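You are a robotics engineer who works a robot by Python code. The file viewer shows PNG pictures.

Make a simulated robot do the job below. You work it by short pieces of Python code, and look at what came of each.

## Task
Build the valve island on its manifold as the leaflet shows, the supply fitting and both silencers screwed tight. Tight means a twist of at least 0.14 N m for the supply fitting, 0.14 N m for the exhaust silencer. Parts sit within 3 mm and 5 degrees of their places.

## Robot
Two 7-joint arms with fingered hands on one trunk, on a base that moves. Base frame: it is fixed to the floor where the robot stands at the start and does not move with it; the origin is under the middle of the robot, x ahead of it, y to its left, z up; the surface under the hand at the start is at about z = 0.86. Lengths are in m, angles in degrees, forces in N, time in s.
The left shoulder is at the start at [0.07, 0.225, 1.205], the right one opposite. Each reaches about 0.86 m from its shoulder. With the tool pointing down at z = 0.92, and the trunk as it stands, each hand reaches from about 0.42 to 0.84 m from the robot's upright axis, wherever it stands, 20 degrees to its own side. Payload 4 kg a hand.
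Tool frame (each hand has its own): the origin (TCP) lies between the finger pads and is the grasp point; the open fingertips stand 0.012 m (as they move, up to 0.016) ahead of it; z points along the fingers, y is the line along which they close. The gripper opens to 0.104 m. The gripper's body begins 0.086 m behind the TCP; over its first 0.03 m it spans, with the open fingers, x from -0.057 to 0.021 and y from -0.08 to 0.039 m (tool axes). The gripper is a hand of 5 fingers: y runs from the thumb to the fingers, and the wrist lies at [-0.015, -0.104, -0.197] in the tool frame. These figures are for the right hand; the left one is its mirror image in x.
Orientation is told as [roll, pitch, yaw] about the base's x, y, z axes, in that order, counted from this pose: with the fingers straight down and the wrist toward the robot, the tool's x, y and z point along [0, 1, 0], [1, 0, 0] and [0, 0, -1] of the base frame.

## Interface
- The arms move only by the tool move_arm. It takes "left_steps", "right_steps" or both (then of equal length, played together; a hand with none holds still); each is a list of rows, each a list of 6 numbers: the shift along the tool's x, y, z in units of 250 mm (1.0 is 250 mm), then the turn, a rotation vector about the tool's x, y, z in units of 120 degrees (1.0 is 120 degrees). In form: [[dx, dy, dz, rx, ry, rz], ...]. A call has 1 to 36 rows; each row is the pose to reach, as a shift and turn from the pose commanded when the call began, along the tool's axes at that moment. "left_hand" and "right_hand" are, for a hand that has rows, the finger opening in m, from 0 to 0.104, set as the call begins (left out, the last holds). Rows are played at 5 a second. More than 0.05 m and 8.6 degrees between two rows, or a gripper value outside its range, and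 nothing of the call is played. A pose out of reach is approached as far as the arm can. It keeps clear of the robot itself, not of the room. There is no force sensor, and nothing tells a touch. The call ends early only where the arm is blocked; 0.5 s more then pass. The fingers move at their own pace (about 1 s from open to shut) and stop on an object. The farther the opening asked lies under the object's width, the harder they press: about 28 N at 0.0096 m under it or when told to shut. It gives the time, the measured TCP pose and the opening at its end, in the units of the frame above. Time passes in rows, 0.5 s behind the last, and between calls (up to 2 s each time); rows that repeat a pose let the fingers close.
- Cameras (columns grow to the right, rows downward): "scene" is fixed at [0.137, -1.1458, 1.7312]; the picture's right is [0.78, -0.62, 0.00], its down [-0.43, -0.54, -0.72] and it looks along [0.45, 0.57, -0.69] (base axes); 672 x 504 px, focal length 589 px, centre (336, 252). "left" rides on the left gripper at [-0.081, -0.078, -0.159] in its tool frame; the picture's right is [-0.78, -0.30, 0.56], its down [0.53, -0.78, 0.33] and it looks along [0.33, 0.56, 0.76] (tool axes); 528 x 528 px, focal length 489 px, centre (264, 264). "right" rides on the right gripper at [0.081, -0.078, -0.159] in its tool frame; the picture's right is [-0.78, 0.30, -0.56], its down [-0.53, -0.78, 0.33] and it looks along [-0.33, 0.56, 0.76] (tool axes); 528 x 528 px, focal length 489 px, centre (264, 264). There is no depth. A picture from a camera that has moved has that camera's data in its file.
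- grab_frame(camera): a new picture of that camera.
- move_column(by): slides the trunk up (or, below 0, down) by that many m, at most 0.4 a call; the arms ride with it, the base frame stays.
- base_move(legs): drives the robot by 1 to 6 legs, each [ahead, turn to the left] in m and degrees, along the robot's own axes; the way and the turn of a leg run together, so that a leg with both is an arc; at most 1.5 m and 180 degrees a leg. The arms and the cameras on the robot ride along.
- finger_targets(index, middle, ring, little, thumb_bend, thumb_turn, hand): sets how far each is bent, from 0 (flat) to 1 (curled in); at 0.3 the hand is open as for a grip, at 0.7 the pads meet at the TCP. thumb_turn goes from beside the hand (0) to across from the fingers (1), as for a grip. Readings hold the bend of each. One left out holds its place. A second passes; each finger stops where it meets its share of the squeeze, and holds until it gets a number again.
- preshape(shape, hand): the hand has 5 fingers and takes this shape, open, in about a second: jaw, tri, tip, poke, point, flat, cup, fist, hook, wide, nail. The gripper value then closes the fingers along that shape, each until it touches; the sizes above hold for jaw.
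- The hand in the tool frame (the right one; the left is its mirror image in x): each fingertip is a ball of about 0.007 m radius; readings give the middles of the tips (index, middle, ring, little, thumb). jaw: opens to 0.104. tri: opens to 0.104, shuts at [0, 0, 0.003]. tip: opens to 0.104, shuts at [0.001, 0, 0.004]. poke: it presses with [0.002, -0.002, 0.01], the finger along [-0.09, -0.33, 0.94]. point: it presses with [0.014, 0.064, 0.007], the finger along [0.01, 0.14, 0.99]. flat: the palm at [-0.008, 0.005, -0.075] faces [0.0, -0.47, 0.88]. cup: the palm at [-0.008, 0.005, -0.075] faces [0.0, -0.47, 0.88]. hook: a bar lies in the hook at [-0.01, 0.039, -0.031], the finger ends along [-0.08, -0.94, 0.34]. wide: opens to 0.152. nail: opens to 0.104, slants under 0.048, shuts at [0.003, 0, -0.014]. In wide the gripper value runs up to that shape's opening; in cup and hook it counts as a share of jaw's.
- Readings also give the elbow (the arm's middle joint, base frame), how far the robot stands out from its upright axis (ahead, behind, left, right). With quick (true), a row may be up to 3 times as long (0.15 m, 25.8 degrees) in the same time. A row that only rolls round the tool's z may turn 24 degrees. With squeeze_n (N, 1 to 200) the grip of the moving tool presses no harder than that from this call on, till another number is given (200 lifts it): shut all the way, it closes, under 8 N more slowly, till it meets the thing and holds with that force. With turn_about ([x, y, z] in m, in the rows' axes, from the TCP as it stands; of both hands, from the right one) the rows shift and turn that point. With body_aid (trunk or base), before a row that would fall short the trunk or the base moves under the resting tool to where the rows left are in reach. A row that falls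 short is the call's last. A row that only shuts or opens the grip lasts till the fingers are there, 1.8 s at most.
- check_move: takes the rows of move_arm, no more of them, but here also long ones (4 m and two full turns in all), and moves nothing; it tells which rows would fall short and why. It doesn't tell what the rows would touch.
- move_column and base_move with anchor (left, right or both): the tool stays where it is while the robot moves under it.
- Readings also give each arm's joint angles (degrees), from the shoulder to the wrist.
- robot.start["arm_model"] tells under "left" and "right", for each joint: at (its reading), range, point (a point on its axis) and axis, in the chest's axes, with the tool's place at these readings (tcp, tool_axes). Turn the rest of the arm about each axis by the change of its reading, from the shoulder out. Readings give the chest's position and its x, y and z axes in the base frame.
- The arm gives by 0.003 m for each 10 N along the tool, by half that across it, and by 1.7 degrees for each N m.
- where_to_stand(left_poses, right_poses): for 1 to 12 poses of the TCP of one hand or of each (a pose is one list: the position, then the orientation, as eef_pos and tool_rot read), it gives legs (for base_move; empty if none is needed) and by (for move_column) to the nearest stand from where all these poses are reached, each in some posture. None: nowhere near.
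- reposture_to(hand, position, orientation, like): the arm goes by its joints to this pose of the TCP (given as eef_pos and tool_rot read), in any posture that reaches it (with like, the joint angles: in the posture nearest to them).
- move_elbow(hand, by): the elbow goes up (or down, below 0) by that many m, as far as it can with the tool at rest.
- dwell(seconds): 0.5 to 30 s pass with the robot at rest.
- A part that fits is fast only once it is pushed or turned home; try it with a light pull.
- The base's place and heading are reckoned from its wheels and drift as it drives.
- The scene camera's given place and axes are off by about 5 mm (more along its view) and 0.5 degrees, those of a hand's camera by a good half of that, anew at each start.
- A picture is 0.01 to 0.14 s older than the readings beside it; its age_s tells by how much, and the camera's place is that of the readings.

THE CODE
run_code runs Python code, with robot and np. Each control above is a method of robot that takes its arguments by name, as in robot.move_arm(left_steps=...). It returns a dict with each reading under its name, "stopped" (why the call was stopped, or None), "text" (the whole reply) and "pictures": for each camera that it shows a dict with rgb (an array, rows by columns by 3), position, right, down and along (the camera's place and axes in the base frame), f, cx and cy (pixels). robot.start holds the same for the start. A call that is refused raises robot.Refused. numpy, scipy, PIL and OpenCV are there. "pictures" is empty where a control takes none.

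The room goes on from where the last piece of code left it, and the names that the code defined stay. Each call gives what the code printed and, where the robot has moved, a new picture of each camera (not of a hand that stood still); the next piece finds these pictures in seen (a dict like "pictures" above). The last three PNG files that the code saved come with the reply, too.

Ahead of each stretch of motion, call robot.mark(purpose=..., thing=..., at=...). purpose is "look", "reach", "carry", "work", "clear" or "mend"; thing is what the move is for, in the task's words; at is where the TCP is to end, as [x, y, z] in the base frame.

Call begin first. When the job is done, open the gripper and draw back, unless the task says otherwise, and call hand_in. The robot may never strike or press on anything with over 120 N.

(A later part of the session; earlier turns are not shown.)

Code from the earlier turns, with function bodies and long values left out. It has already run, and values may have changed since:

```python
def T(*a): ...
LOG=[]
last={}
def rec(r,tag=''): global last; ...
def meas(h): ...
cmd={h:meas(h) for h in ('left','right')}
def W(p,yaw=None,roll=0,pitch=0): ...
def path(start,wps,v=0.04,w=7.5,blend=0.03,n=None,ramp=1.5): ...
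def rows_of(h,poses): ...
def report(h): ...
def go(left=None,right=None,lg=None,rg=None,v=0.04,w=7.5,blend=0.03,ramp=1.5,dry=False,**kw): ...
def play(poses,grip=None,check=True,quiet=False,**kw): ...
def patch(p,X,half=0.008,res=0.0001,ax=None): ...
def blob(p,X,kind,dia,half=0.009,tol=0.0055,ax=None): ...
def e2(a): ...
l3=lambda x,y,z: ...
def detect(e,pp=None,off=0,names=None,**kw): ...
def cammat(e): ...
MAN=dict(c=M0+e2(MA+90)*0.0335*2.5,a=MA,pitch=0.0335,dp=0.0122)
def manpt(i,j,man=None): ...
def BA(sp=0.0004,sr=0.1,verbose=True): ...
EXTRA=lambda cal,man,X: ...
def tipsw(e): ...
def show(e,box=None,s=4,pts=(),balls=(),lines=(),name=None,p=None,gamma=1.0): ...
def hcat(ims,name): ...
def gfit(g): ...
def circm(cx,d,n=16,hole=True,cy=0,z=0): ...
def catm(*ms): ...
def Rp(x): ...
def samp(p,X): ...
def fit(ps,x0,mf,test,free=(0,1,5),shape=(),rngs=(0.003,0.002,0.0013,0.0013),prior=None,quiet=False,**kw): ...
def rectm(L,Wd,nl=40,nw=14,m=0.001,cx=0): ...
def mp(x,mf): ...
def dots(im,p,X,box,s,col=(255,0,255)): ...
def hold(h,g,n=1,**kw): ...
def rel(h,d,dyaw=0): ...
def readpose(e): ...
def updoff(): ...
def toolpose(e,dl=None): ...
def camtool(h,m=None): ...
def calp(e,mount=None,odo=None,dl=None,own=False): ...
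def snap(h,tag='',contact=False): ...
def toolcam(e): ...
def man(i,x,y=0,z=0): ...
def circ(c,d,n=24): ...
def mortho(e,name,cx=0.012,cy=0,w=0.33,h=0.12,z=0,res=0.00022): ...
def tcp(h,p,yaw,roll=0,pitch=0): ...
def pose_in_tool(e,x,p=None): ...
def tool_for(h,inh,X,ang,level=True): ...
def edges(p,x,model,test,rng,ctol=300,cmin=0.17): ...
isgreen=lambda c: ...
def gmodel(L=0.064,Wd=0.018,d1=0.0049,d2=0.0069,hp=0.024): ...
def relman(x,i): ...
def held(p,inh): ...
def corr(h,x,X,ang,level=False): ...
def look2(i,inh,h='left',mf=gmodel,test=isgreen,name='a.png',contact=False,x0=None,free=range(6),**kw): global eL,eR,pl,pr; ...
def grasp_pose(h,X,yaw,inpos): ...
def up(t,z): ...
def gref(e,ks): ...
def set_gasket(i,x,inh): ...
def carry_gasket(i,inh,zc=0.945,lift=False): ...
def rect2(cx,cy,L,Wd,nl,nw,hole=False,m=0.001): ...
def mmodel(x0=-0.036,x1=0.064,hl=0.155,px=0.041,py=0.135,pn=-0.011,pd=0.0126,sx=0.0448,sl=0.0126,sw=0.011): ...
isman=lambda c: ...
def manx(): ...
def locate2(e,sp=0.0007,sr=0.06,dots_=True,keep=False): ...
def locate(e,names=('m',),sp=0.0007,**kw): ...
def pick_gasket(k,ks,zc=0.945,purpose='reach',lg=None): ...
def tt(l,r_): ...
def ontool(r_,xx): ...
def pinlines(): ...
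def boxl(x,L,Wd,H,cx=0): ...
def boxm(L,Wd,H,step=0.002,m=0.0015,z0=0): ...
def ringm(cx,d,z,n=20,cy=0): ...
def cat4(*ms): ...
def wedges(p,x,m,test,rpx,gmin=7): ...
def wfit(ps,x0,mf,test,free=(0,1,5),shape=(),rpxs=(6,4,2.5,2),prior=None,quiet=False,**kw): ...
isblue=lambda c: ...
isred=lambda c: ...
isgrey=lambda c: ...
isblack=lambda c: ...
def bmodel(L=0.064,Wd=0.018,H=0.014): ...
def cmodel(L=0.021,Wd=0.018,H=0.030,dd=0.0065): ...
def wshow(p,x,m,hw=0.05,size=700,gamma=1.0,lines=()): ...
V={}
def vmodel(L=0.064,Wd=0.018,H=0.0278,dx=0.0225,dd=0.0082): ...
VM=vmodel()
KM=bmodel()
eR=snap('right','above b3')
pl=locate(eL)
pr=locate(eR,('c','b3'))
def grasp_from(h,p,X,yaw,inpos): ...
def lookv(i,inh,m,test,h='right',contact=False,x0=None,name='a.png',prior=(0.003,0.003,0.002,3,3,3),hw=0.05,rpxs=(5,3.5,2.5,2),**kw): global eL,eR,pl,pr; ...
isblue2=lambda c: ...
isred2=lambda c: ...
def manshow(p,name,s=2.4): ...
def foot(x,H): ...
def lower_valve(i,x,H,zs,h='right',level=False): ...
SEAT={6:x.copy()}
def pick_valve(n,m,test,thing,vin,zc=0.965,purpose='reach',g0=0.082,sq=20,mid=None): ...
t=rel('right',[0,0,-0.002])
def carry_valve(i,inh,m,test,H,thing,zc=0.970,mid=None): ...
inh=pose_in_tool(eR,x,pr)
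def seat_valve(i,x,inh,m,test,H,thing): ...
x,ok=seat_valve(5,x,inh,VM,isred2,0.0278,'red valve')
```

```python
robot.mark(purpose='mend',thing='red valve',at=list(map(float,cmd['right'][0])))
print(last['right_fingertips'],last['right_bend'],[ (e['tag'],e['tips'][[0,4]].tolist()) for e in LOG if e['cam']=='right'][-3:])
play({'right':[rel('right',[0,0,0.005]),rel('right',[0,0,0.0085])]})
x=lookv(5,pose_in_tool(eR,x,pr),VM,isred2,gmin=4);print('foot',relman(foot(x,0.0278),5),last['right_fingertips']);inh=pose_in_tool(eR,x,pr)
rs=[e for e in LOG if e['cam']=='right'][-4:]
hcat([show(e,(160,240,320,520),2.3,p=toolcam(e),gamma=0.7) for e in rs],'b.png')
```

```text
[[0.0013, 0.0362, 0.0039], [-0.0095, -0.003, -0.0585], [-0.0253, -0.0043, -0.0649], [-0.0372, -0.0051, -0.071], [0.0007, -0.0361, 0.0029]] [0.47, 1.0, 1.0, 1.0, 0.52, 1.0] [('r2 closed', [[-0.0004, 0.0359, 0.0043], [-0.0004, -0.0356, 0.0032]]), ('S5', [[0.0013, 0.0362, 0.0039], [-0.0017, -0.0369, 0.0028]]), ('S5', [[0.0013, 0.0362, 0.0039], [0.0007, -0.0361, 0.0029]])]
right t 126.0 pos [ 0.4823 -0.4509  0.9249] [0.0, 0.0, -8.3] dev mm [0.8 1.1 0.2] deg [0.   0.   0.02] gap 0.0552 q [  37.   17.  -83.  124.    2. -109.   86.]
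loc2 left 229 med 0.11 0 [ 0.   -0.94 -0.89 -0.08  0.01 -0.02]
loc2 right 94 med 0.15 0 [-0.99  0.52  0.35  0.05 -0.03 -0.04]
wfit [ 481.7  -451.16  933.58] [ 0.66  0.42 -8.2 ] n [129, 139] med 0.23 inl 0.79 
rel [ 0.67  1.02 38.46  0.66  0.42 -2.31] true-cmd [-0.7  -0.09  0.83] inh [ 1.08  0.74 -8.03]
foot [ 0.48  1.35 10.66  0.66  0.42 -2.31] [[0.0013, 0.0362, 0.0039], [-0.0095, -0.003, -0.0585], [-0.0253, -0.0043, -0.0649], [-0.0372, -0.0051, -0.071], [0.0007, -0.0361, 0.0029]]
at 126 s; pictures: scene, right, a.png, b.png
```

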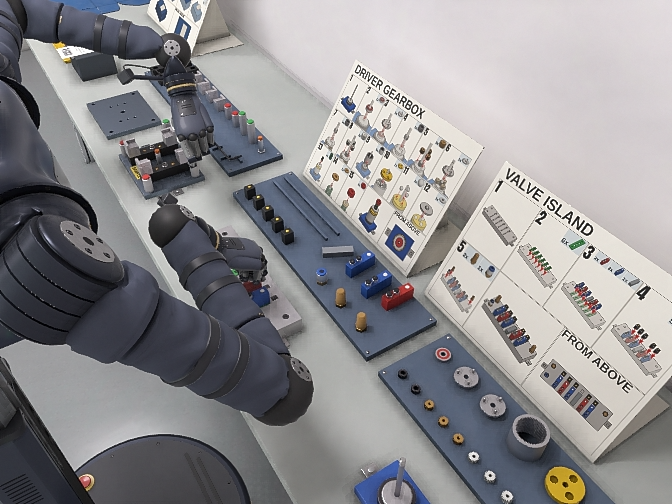

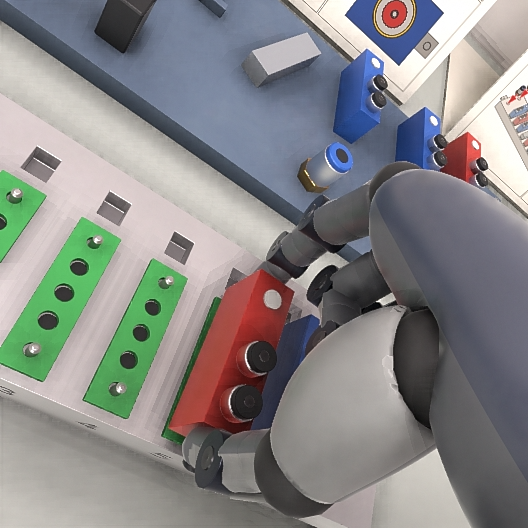

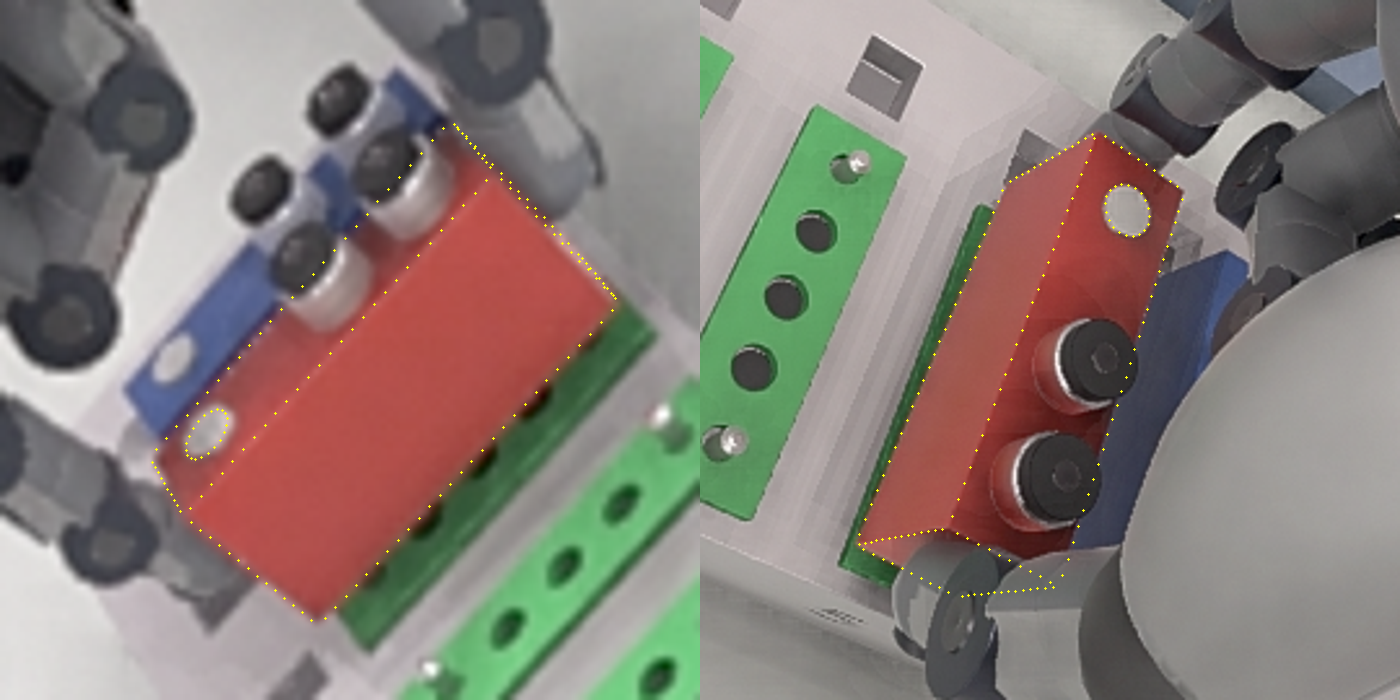

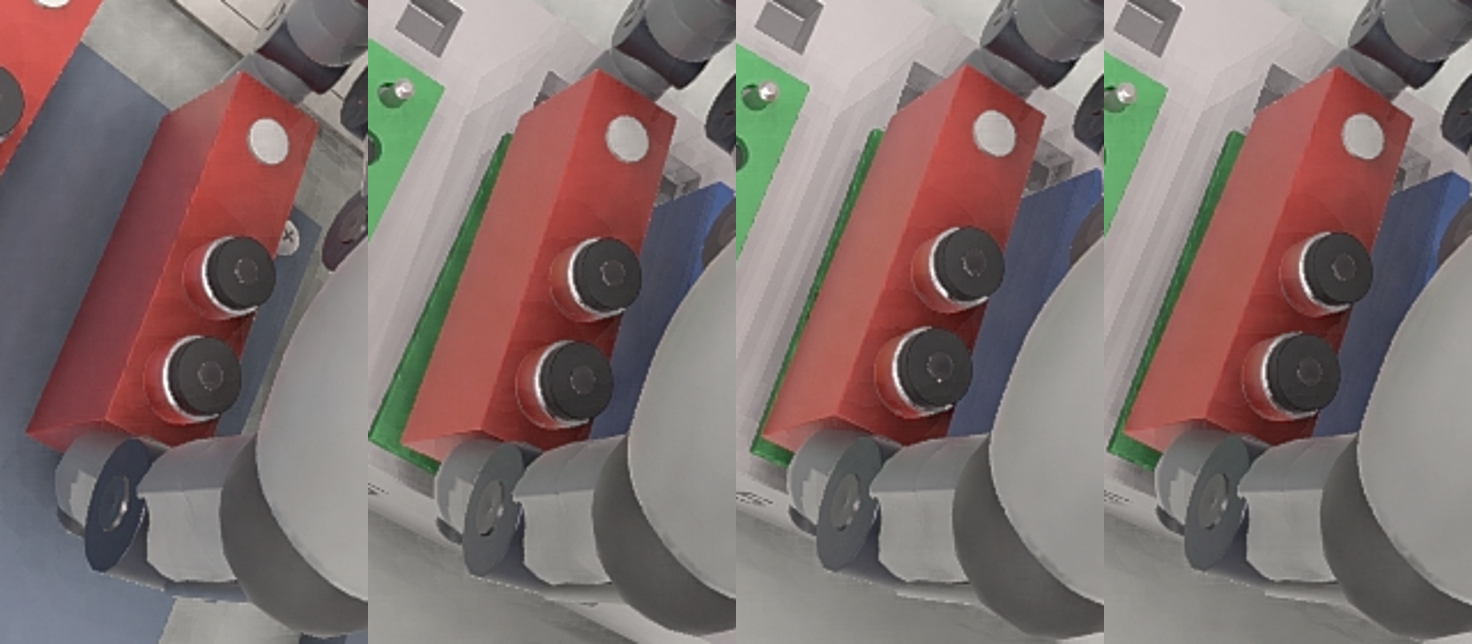

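```python
def perr(f): return np.hypot(f[0],abs(f[1])+abs(f[5])*0.42)
def align_valve(i,x,inh,m,test,H,z=0.0100):
    lower_valve(i,x,H,[z,z])
    x=lookv(i,inh,m,test,gmin=4,name='b.png');f=relman(foot(x,H),i);print('foot',f,'err',perr(f),last['right_fingertips'][4]);return x,perr(f)
def seat_valve(i,x,inh,m,test,H,thing,zs=(0.0095,0.006,0.0028)):
    lower_valve(i,x,H,zs)
    x=lookv(i,inh,m,test,contact=True,gmin=4,name='c.png');f=relman(foot(x,H),i);print('foot',f)
    if f[2]>5.0: return x,False
    robot.mark(purpose='work',thing=thing,at=list(map(float,cmd['right'][0])))
    play({'right':[rel('right',[0,0,z]) for z in (-0.003,-0.005,-0.005,0.0,0.0035)]})
    x=lookv(i,inh,m,test,contact=True,gmin=4,x0=x);f2=relman(foot(x,H),i);print('foot',f2)
    return x,f2[2]<4.2
x,er=align_valve(5,x,inh,VM,isred2,0.0278);inh=pose_in_tool(eR,x,pr)
if er<0.9: x,ok=seat_valve(5,x,inh,VM,isred2,0.0278,'red valve');print(ok)
```

```text
right t 126.6 pos [ 0.4809 -0.4534  0.9249] [-0.1, -0.1, -6.4] dev mm [-0.1 -0.1  0.8] deg [-0.11 -0.09 -0.39] gap 0.0552 q [  37.   18.  -83.  125.    2. -108.   85.]
loc2 left 227 med 0.12 0 [-0.06 -0.95 -0.74 -0.08  0.   -0.01]
loc2 right 97 med 0.16 0 [-0.79 -0.06  0.73  0.06 -0.04 -0.05]
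wfit [ 481.18 -453.25  933.69] [ 0.63  0.3  -6.25] n [133, 139] med 0.20 inl 0.77 
rel [ 0.37 -1.12 38.58  0.63  0.3  -0.37] true-cmd [-0.71 -0.88  1.69] inh [ 1.03  0.8  -7.95]
foot [ 0.22 -0.81 10.78  0.63  0.3  -0.37] err 0.9901500694339217 [0.0007, -0.0361, 0.0029]
at 127 s; pictures: scene, b.png
```

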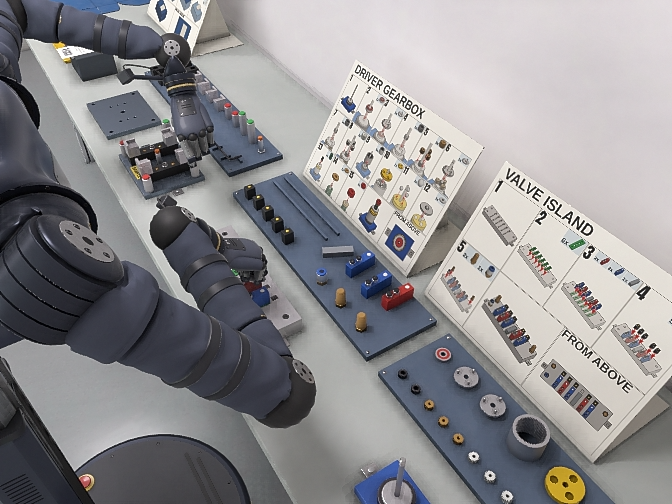

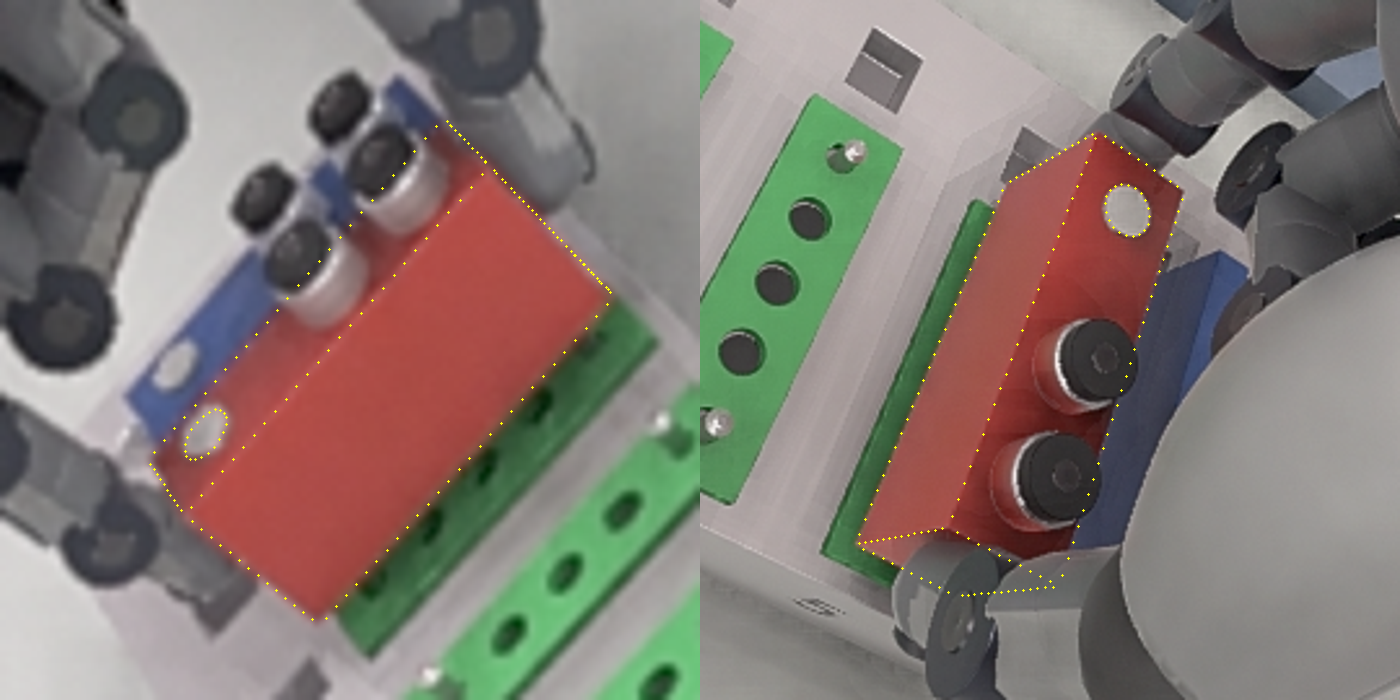

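```python
y=x.copy();y[:3]+=e2(MAN['a']+90)*0.0002
x,ok=seat_valve(5,y,inh,VM,isred2,0.0278,'red valve');print(ok)
```

```text
right t 127.5 pos [ 0.4804 -0.4538  0.9169] [0.0, -0.2, -5.7] dev mm [-0.4 -1.1  0.8] deg [-0.02 -0.2  -0.06] gap 0.0552 q [  37.   18.  -84.  124.    2. -106.   85.]
loc2 left 219 med 0.15 0 [-0.06 -0.84 -0.95 -0.05  0.01 -0.01]
loc2 right 91 med 0.17 0 [-0.37  0.53  0.93  0.06 -0.02 -0.06]
wfit [ 480.97 -452.    926.39] [ 0.31  0.55 -5.73] n [132, 138] med 0.29 inl 0.75 
rel [ 0.03  0.11 31.27  0.31  0.55  0.15] true-cmd [-0.71 -0.43  1.94] inh [ 1.2   0.74 -8.37]
foot [-0.23  0.26  3.48  0.31  0.55  0.15]
right t 128.6 pos [ 0.4818 -0.4517  0.9175] [0.0, 0.0, -5.9] dev mm [ 1.   1.  -2.1] deg [ 0.    0.   -0.26] gap 0.0548 q [  37.   18.  -84.  125.    2. -106.   85.]
loc2 left 224 med 0.14 0 [-0.02 -0.9  -1.19 -0.05  0.01 -0.03]
loc2 right 91 med 0.15 0 [-1.96 -0.18  0.95  0.03 -0.02 -0.03]
wfit [ 480.59 -452.12  926.74] [ 0.2   0.39 -5.95] n [133, 139] med 0.22 inl 0.77 
rel [-0.34 -0.05 31.62  0.2   0.39 -0.07] true-cmd [-0.93 -0.47 -1.06] inh [ 1.1   0.57 -8.23]
foot [-0.52  0.05  3.82  0.2   0.39 -0.07]
True
at 129 s; pictures: scene, right, c.png, a.png
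```

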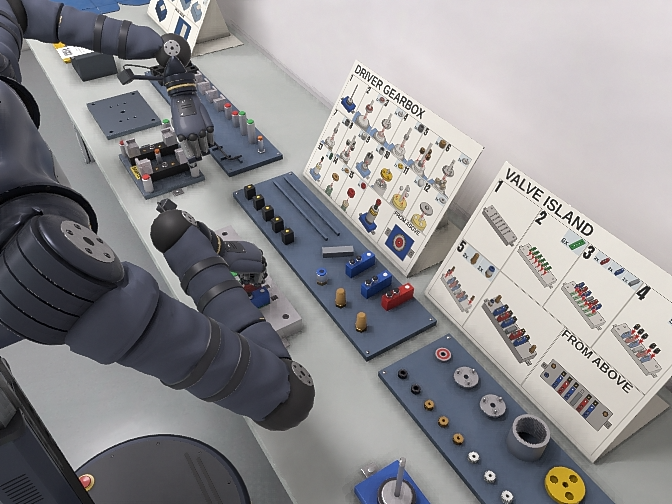

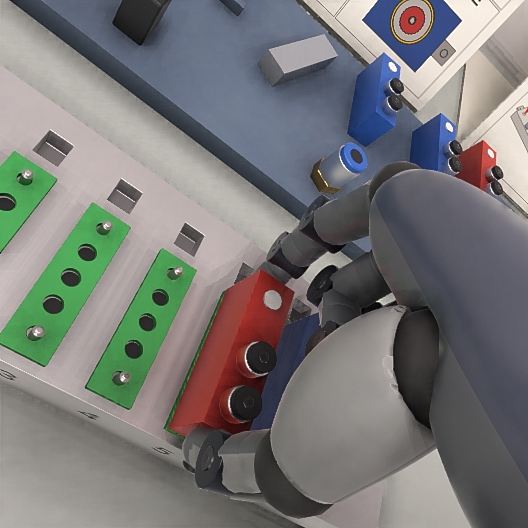

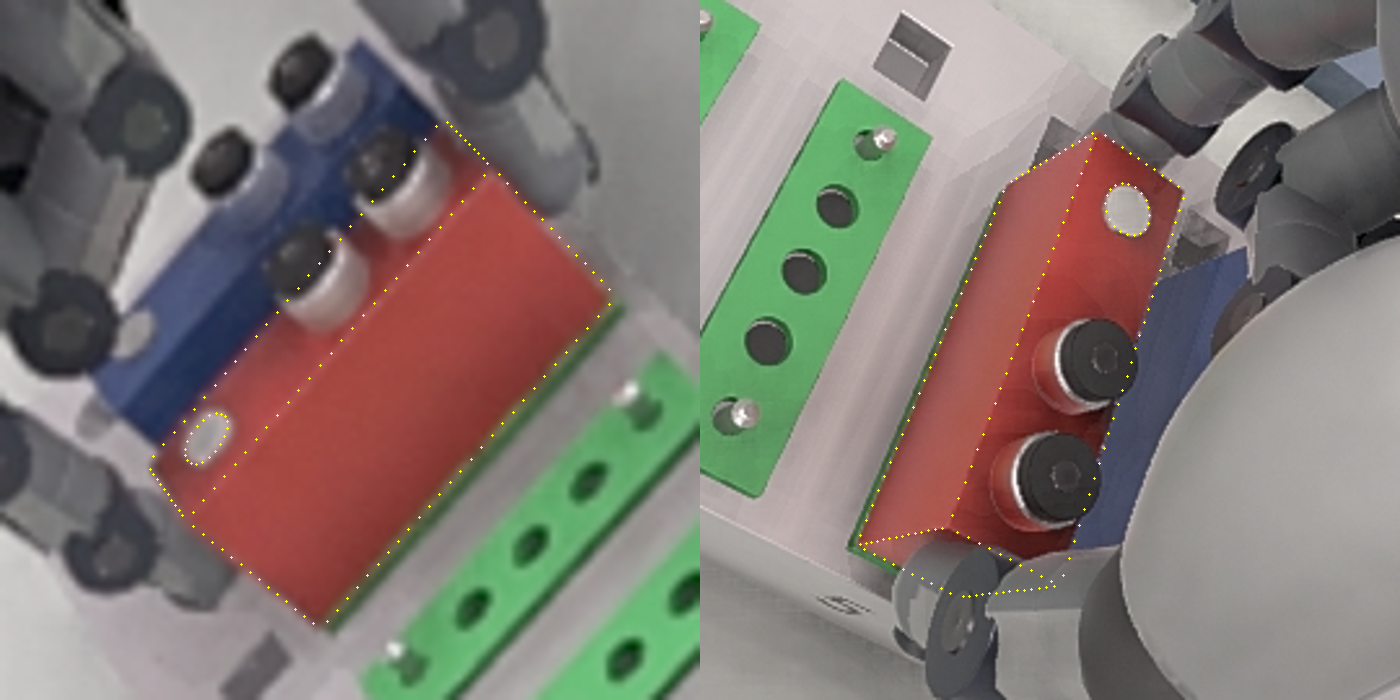

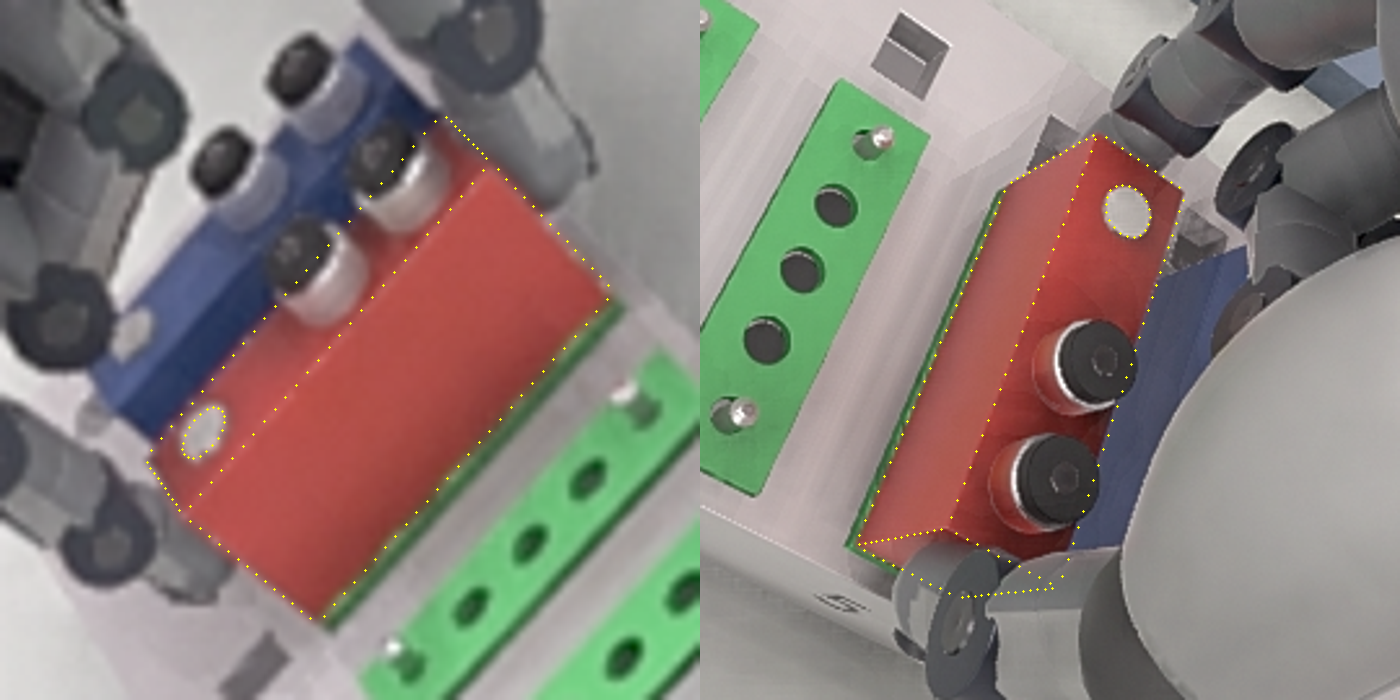

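```python
SEAT[5]=x.copy()
def release(thing,g=0.082,dz=-0.0028,h='right'):
    robot.mark(purpose='clear',thing=thing,at=list(map(float,cmd[h][0])))
    t=rel(h,[0,0,dz]);play({h:[t,t]},{h:g})
release('red valve')
inh=pick_valve('k',KM,isgrey,'blanking plate',np.array([0.0,-0.001,-0.0038]),zc=0.96)
```

```text
right t 129.5 pos [ 0.482  -0.4515  0.9178] [0.0, -0.1, -5.8] dev mm [1.2 1.2 1. ] deg [-0.01 -0.1  -0.16] gap 0.0743 q [  38.   18.  -84.  124.    2. -106.   85.]
11
right t 132.2 pos [ 0.7054 -0.4553  0.8877] [-0.1, 0.3, -33.0] dev mm [ 0.7 -0.8  1.4] deg [ 0.08  0.31 -0.21] gap 0.0839 q [ 48.   0. -68.  72.   7. -92.  88.]
right t 134.4 pos [ 0.7054 -0.4553  0.8879] [0.0, 0.3, -33.0] dev mm [ 0.7 -0.8  1.6] deg [ 0.16  0.25 -0.21] gap 0.0562 q [ 48.   0. -68.  72.   7. -92.  88.]
wfit [ 703.81 -455.51  890.81] [  0.     0.   -33.01] n [93] med 0.19 inl 0.74 
inh [-0.0007 -0.0009 -0.0036] [0.0004, 0.0373, 0.0048] [-0.0001, -0.0362, 0.0027]
at 134 s; pictures: scene, right, b.png
```

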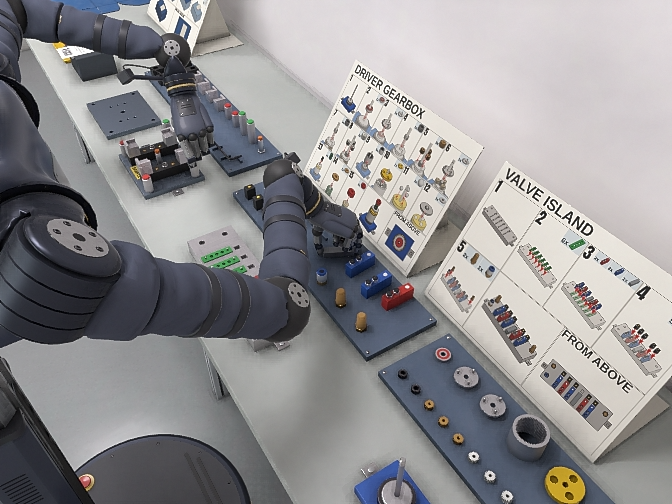

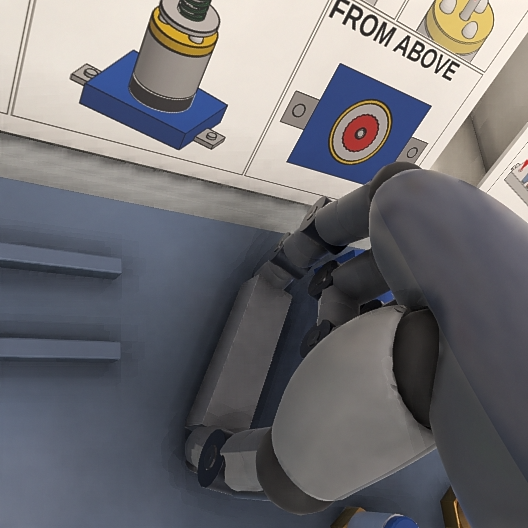

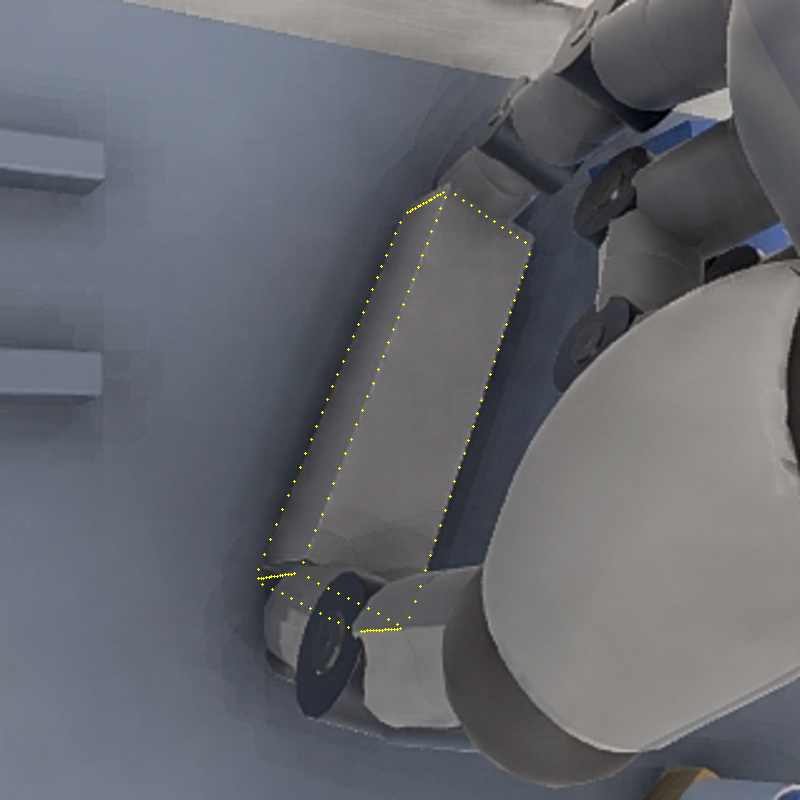

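```python
anyc=lambda c:(c[...,1]<1.2*c[...,0])&(c[...,0]<1.3*c[...,1])&(c[...,2]<1.3*c[...,0])
x=carry_valve(4,inh,KM,anyc,0.014,'blanking plate',zc=0.955);inh=pose_in_tool(eR,x,pr);print(last['right_fingertips'])
for ps in ([pl],[pr]): print(relman(foot(wfit(ps,x,lambda:KM,anyc,free=range(6),prior=(0.003,0.003,0.0005,3,3,3),rpxs=(2.5,2),gmin=4),0.014),4))
```

```text
right t 137.0 pos [ 0.4857 -0.4183  0.9164] [0.1, -0.2, -6.2] dev mm [ 0.4 -0.6 -0.9] deg [ 0.08 -0.21 -0.38] gap 0.0565 q [  38.   12.  -85.  119.    2. -108.   86.]
loc2 left 194 med 0.13 0 [ 0.12 -0.88 -0.65 -0.01  0.   -0.05]
loc2 right 97 med 0.14 0 [-1.02  0.05  0.41  0.02 -0.01 -0.02]
wfit [ 485.5  -419.35  921.57] [ 0.93 -0.23 -6.08] n [131, 135] med 0.24 inl 0.74 
rel [ 1.19 -0.01 26.45  0.93 -0.23 -0.2 ] true-cmd [-0.83 -0.69  0.85] inh [-0.85  1.15 -3.42]
foot [ 1.24  0.22 12.45  0.93 -0.23 -0.2 ]
[[0.0004, 0.0373, 0.0048], [-0.0089, -0.0032, -0.0585], [-0.0256, -0.0053, -0.0651], [-0.0366, -0.0055, -0.0701], [-0.0001, -0.0362, 0.0027]]
wfit [ 485.56 -418.9   921.93] [ 1.89 -0.52 -5.85] n [131] med 0.16 inl 0.86 
[ 1.33  0.9  12.83  1.89 -0.52  0.03]
wfit [ 485.65 -419.34  921.19] [-0.33 -0.28 -6.02] n [134] med 0.21 inl 0.78 
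[ 1.41 -0.06 12.08 -0.33 -0.28 -0.14]
at 137 s; pictures: scene, right, a.png
```

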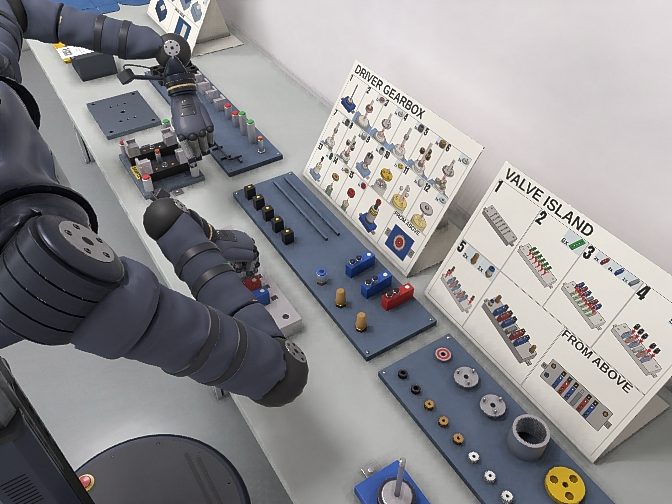

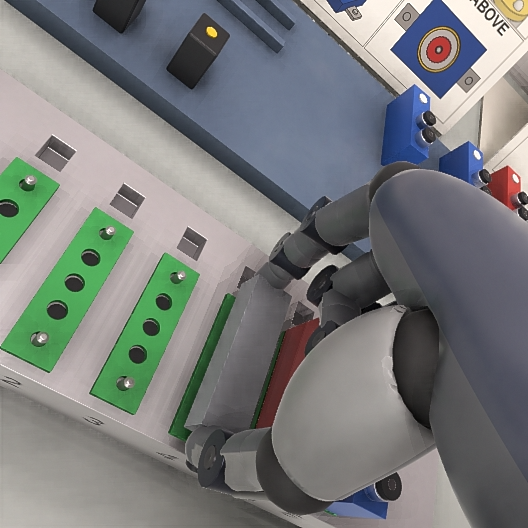

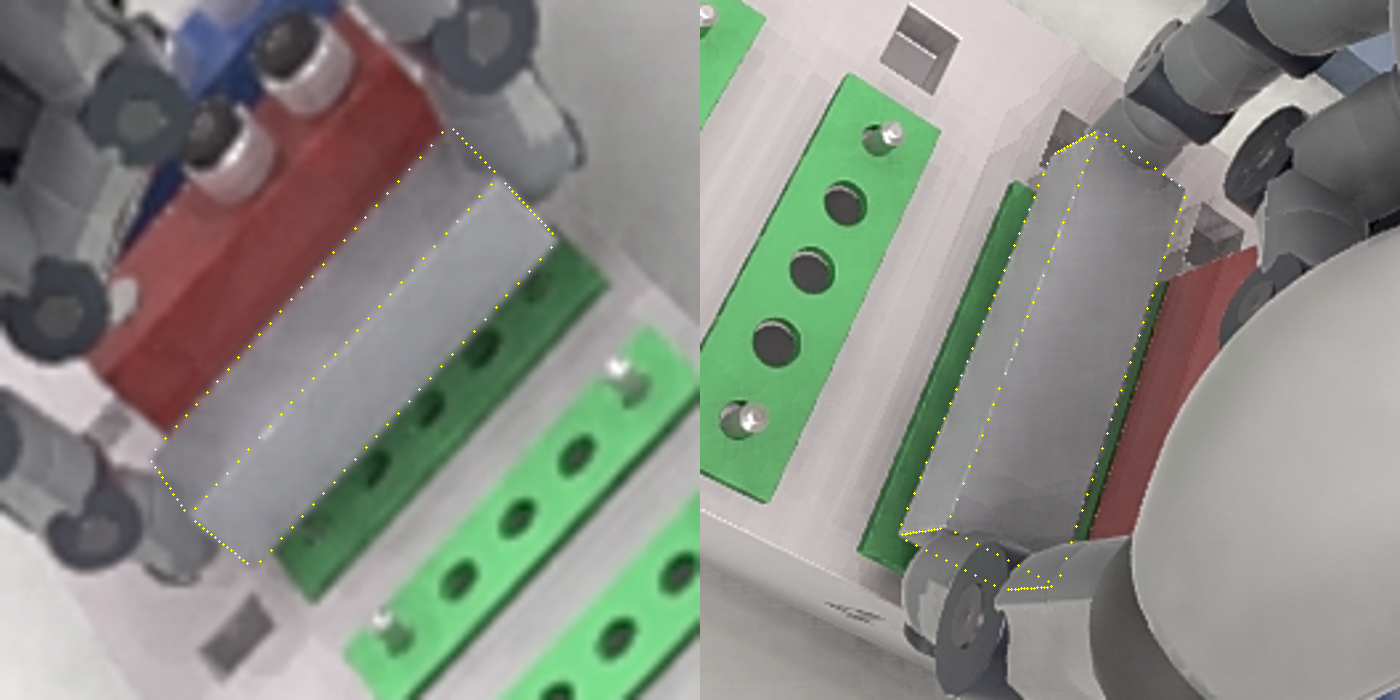

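```python
x,ok=seat_valve(4,x,inh,KM,anyc,0.014,'blanking plate',zs=(0.011,0.0105,0.0065,0.0028));print(ok)
```

```text
right t 138.1 pos [ 0.4846 -0.4181  0.9082] [0.1, -0.2, -5.6] dev mm [ 0.6 -0.3  0.6] deg [ 0.08 -0.21  0.02] gap 0.0565 q [  38.   12.  -86.  119.    2. -106.   86.]
loc2 left 187 med 0.15 0 [-0.06 -0.88 -0.6  -0.04 -0.   -0.05]
loc2 right 88 med 0.14 0 [-0.62 -0.18  1.07 -0.01 -0.01 -0.  ]
wfit [ 484.41 -419.29  912.69] [ 0.27 -0.07 -5.46] n [128, 136] med 0.29 inl 0.70 
rel [ 0.09 -0.06 17.58  0.27 -0.07  0.43] true-cmd [-0.8  -0.47  1.92] inh [-0.92  1.29 -3.13]
foot [ 0.11  0.    3.58  0.27 -0.07  0.43]
right t 139.4 pos [ 0.4846 -0.4183  0.9098] [-0.1, 0.0, -5.7] dev mm [ 0.6 -0.5 -1.3] deg [-0.1   0.01 -0.08] gap 0.0559 q [  38.   12.  -86.  119.    2. -106.   86.]
loc2 left 183 med 0.15 0 [-0.09 -0.55 -1.03 -0.01  0.   -0.01]
loc2 right 87 med 0.13 0 [-1.51  1.1   0.44  0.02 -0.02 -0.  ]
wfit [ 484.02 -419.26  912.55] [-0.08  0.32 -5.68] n [126, 131] med 0.29 inl 0.66 
rel [-0.29 -0.07 17.43 -0.08  0.32  0.2 ] true-cmd [-1.09 -0.49 -1.64] inh [-0.89  1.18 -3.04]
foot [-0.37 -0.09  3.43 -0.08  0.32  0.2 ]
True
at 139 s; pictures: scene, right, c.png, a.png
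```

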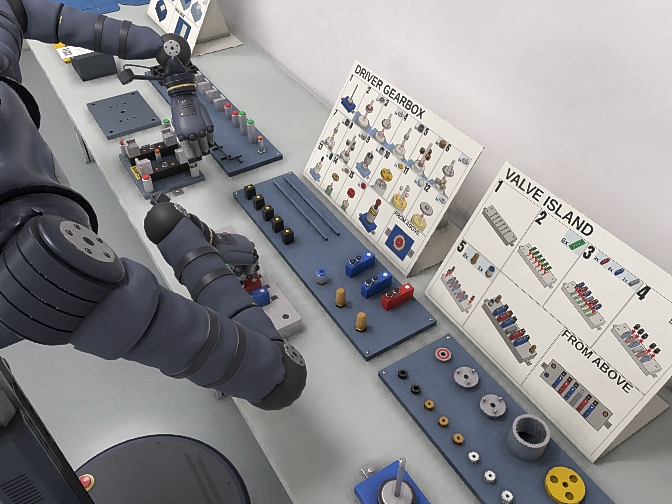

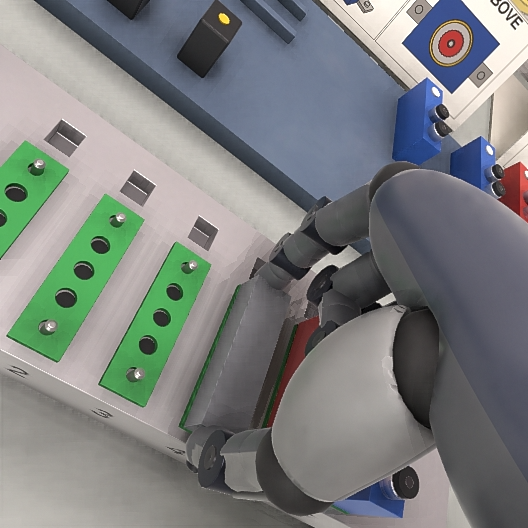

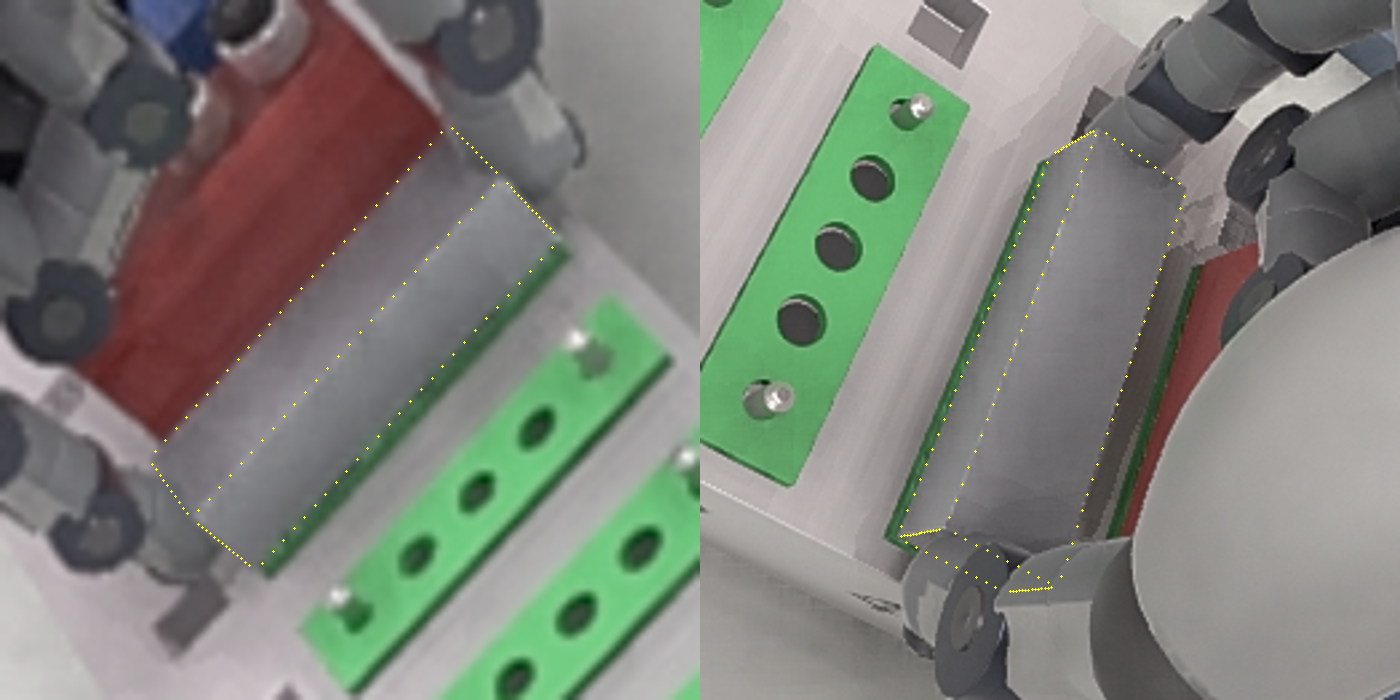

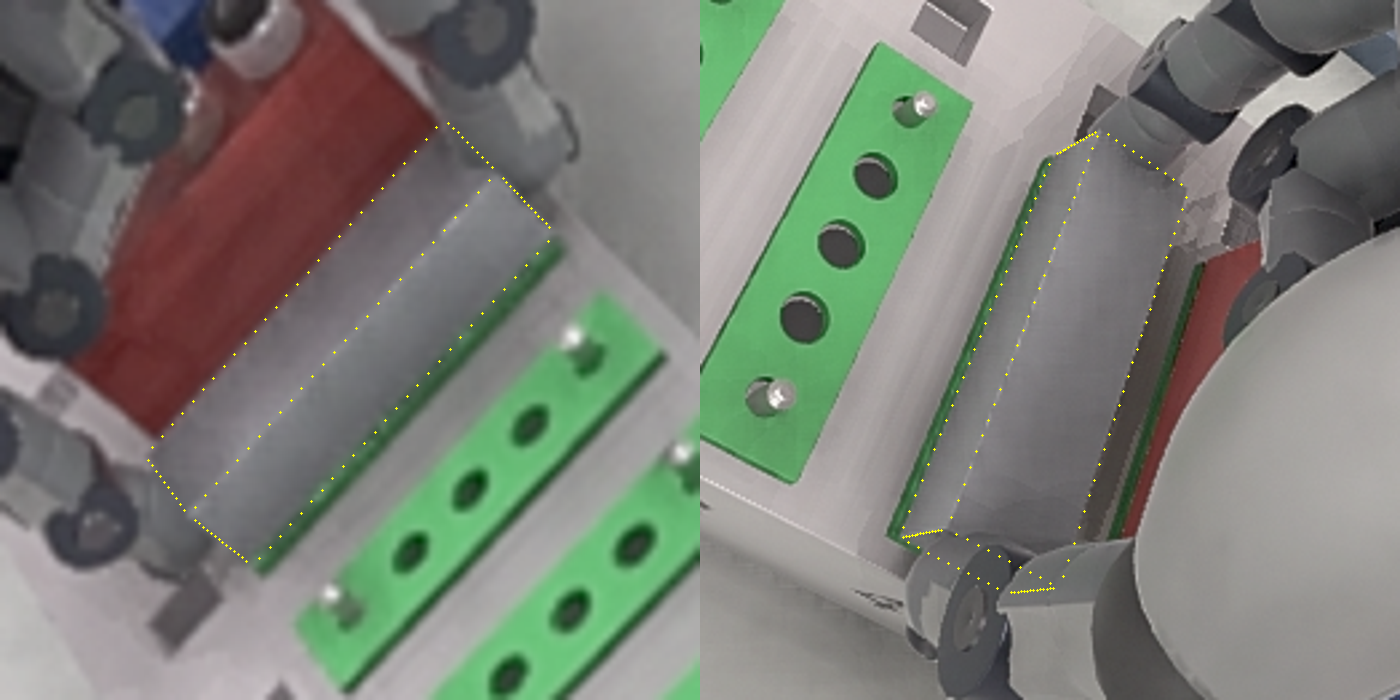

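```python
SEAT[4]=x.copy()
release('blanking plate')
inh=pick_valve('b2',VM,isblue,'blue valve',np.array([0.0,-0.0005,-0.009]),zc=0.96)
x=carry_valve(3,inh,VM,isblue2,0.0278,'blue valve');inh=pose_in_tool(eR,x,pr);print(last['right_fingertips'][0],last['right_fingertips'][4])
```

```text
right t 140.2 pos [ 0.485  -0.4179  0.9099] [0.0, -0.2, -5.7] dev mm [ 1.  -0.1  1.6] deg [-0.02 -0.2  -0.08] gap 0.0701 q [  38.   12.  -86.  119.    1. -106.   86.]
13
right t 143.3 pos [ 0.7009 -0.5795  0.8964] [0.2, 0.1, -0.7] dev mm [-0.9 -0.2  1.2] deg [ 0.2   0.1  -0.17] gap 0.086 q [ 47.  30. -68.  93.  24. -68.  57.]
right t 145.8 pos [ 0.7009 -0.5796  0.8962] [0.2, 0.1, -0.7] dev mm [-0.9 -0.3  1. ] deg [ 0.2   0.1  -0.17] gap 0.0573 q [ 47.  30. -68.  93.  24. -68.  57.]
wfit [ 700.15 -580.95  904.9 ] [ 0.    0.   -0.81] n [133] med 0.15 inl 0.83 
inh [-0.0007 -0.0016 -0.0088] [-0.0001, 0.0341, 0.0037] [-0.0001, -0.0392, 0.0031]
right t 148.9 pos [ 0.4906 -0.3844  0.9275] [-0.2, 0.1, -5.9] dev mm [1.2 0.4 1.6] deg [-0.19  0.12 -0.14] gap 0.0564 q [  40.    6.  -86.  115.    4. -109.   87.]
loc2 left 178 med 0.15 0 [-0.21 -1.07 -0.65 -0.04 -0.01  0.  ]
loc2 right 92 med 0.18 0 [-0.67  0.98  1.    0.03 -0.03 -0.03]
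wfit [ 487.62 -385.27  936.3 ] [-0.03  0.13 -5.78] n [135, 137] med 0.21 inl 0.75 
rel [-0.2   1.05 41.18 -0.03  0.13  0.11] true-cmd [-0.25  0.29  1.95] inh [-0.89 -1.44 -8.45]
foot [-0.26  1.04 13.39 -0.03  0.13  0.11]
[-0.0001, 0.0341, 0.0037] [-0.0001, -0.0392, 0.0031]
at 149 s; pictures: scene, right, b.png, a.png
```

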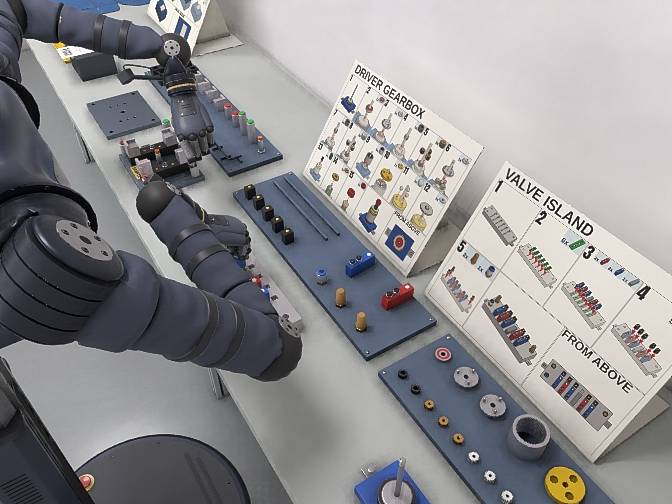

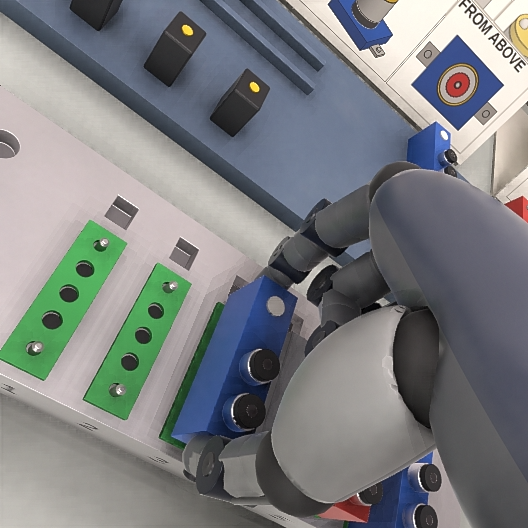

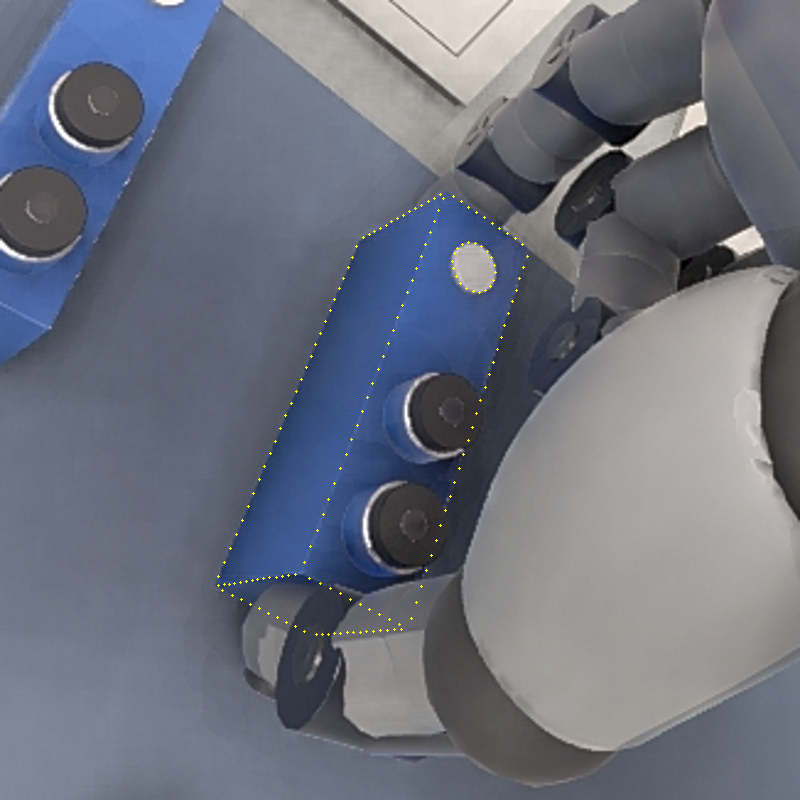

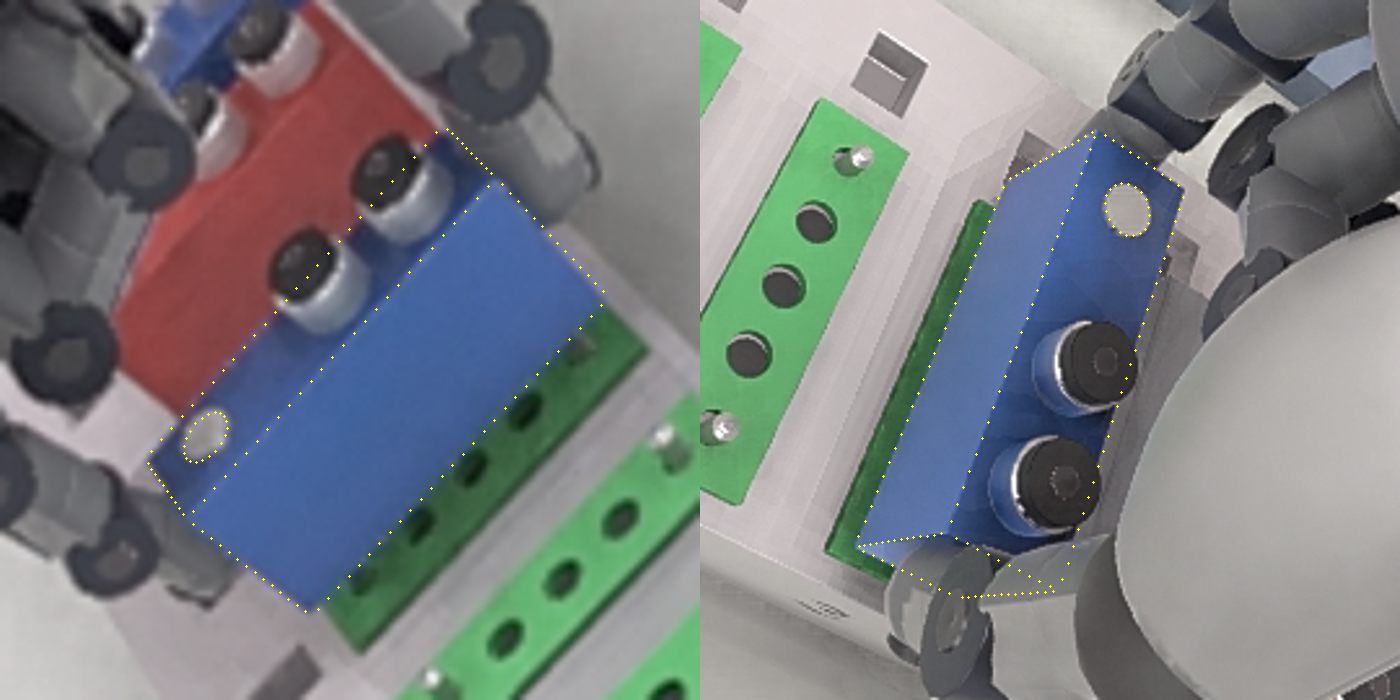

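```python
y=x.copy();y[:3]-=e2(MAN['a']+90)*0.0002
x,ok=seat_valve(3,y,inh,VM,isblue2,0.0278,'blue valve',zs=(0.011,0.0105,0.0065,0.0028));print(ok)
```

```text
right t 150.2 pos [ 0.4903 -0.3865  0.9167] [-0.2, 0.1, -5.9] dev mm [ 0.7 -0.8  1.4] deg [-0.19  0.12 -0.03] gap 0.0561 q [  40.    6.  -86.  114.    3. -108.   88.]
loc2 left 177 med 0.15 0 [-0.12 -0.8  -0.8  -0.02  0.   -0.02]
loc2 right 83 med 0.22 0 [-1.98  0.77  1.31  0.03 -0.03 -0.03]
wfit [ 486.97 -386.65  926.31] [ 0.19  0.3  -5.88] n [136, 135] med 0.24 inl 0.78 
rel [-0.7  -0.39 31.19  0.19  0.3   0.01] true-cmd [-0.93 -0.43  2.03] inh [-0.71 -1.61 -8.97]
foot [-0.85 -0.3   3.39  0.19  0.3   0.01]
right t 151.5 pos [ 0.49   -0.3864  0.9171] [-0.1, 0.1, -5.9] dev mm [ 0.4 -0.7 -1.7] deg [-0.09  0.11 -0.03] gap 0.0556 q [  40.    6.  -86.  114.    3. -108.   87.]
loc2 left 175 med 0.19 0 [ 0.07 -0.83 -0.79  0.   -0.01 -0.04]
loc2 right 86 med 0.19 0 [-1.2   0.54  1.15  0.03 -0.03 -0.04]
wfit [ 487.5  -386.54  926.49] [ 0.43  0.34 -5.82] n [138, 138] med 0.23 inl 0.76 
rel [-0.19 -0.23 31.37  0.43  0.34  0.06] true-cmd [-0.57 -0.16 -0.93] inh [-0.84 -1.41 -8.61]
foot [-0.35 -0.02  3.57  0.43  0.34  0.06]
True
at 152 s; pictures: scene, right, c.png, a.png
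```

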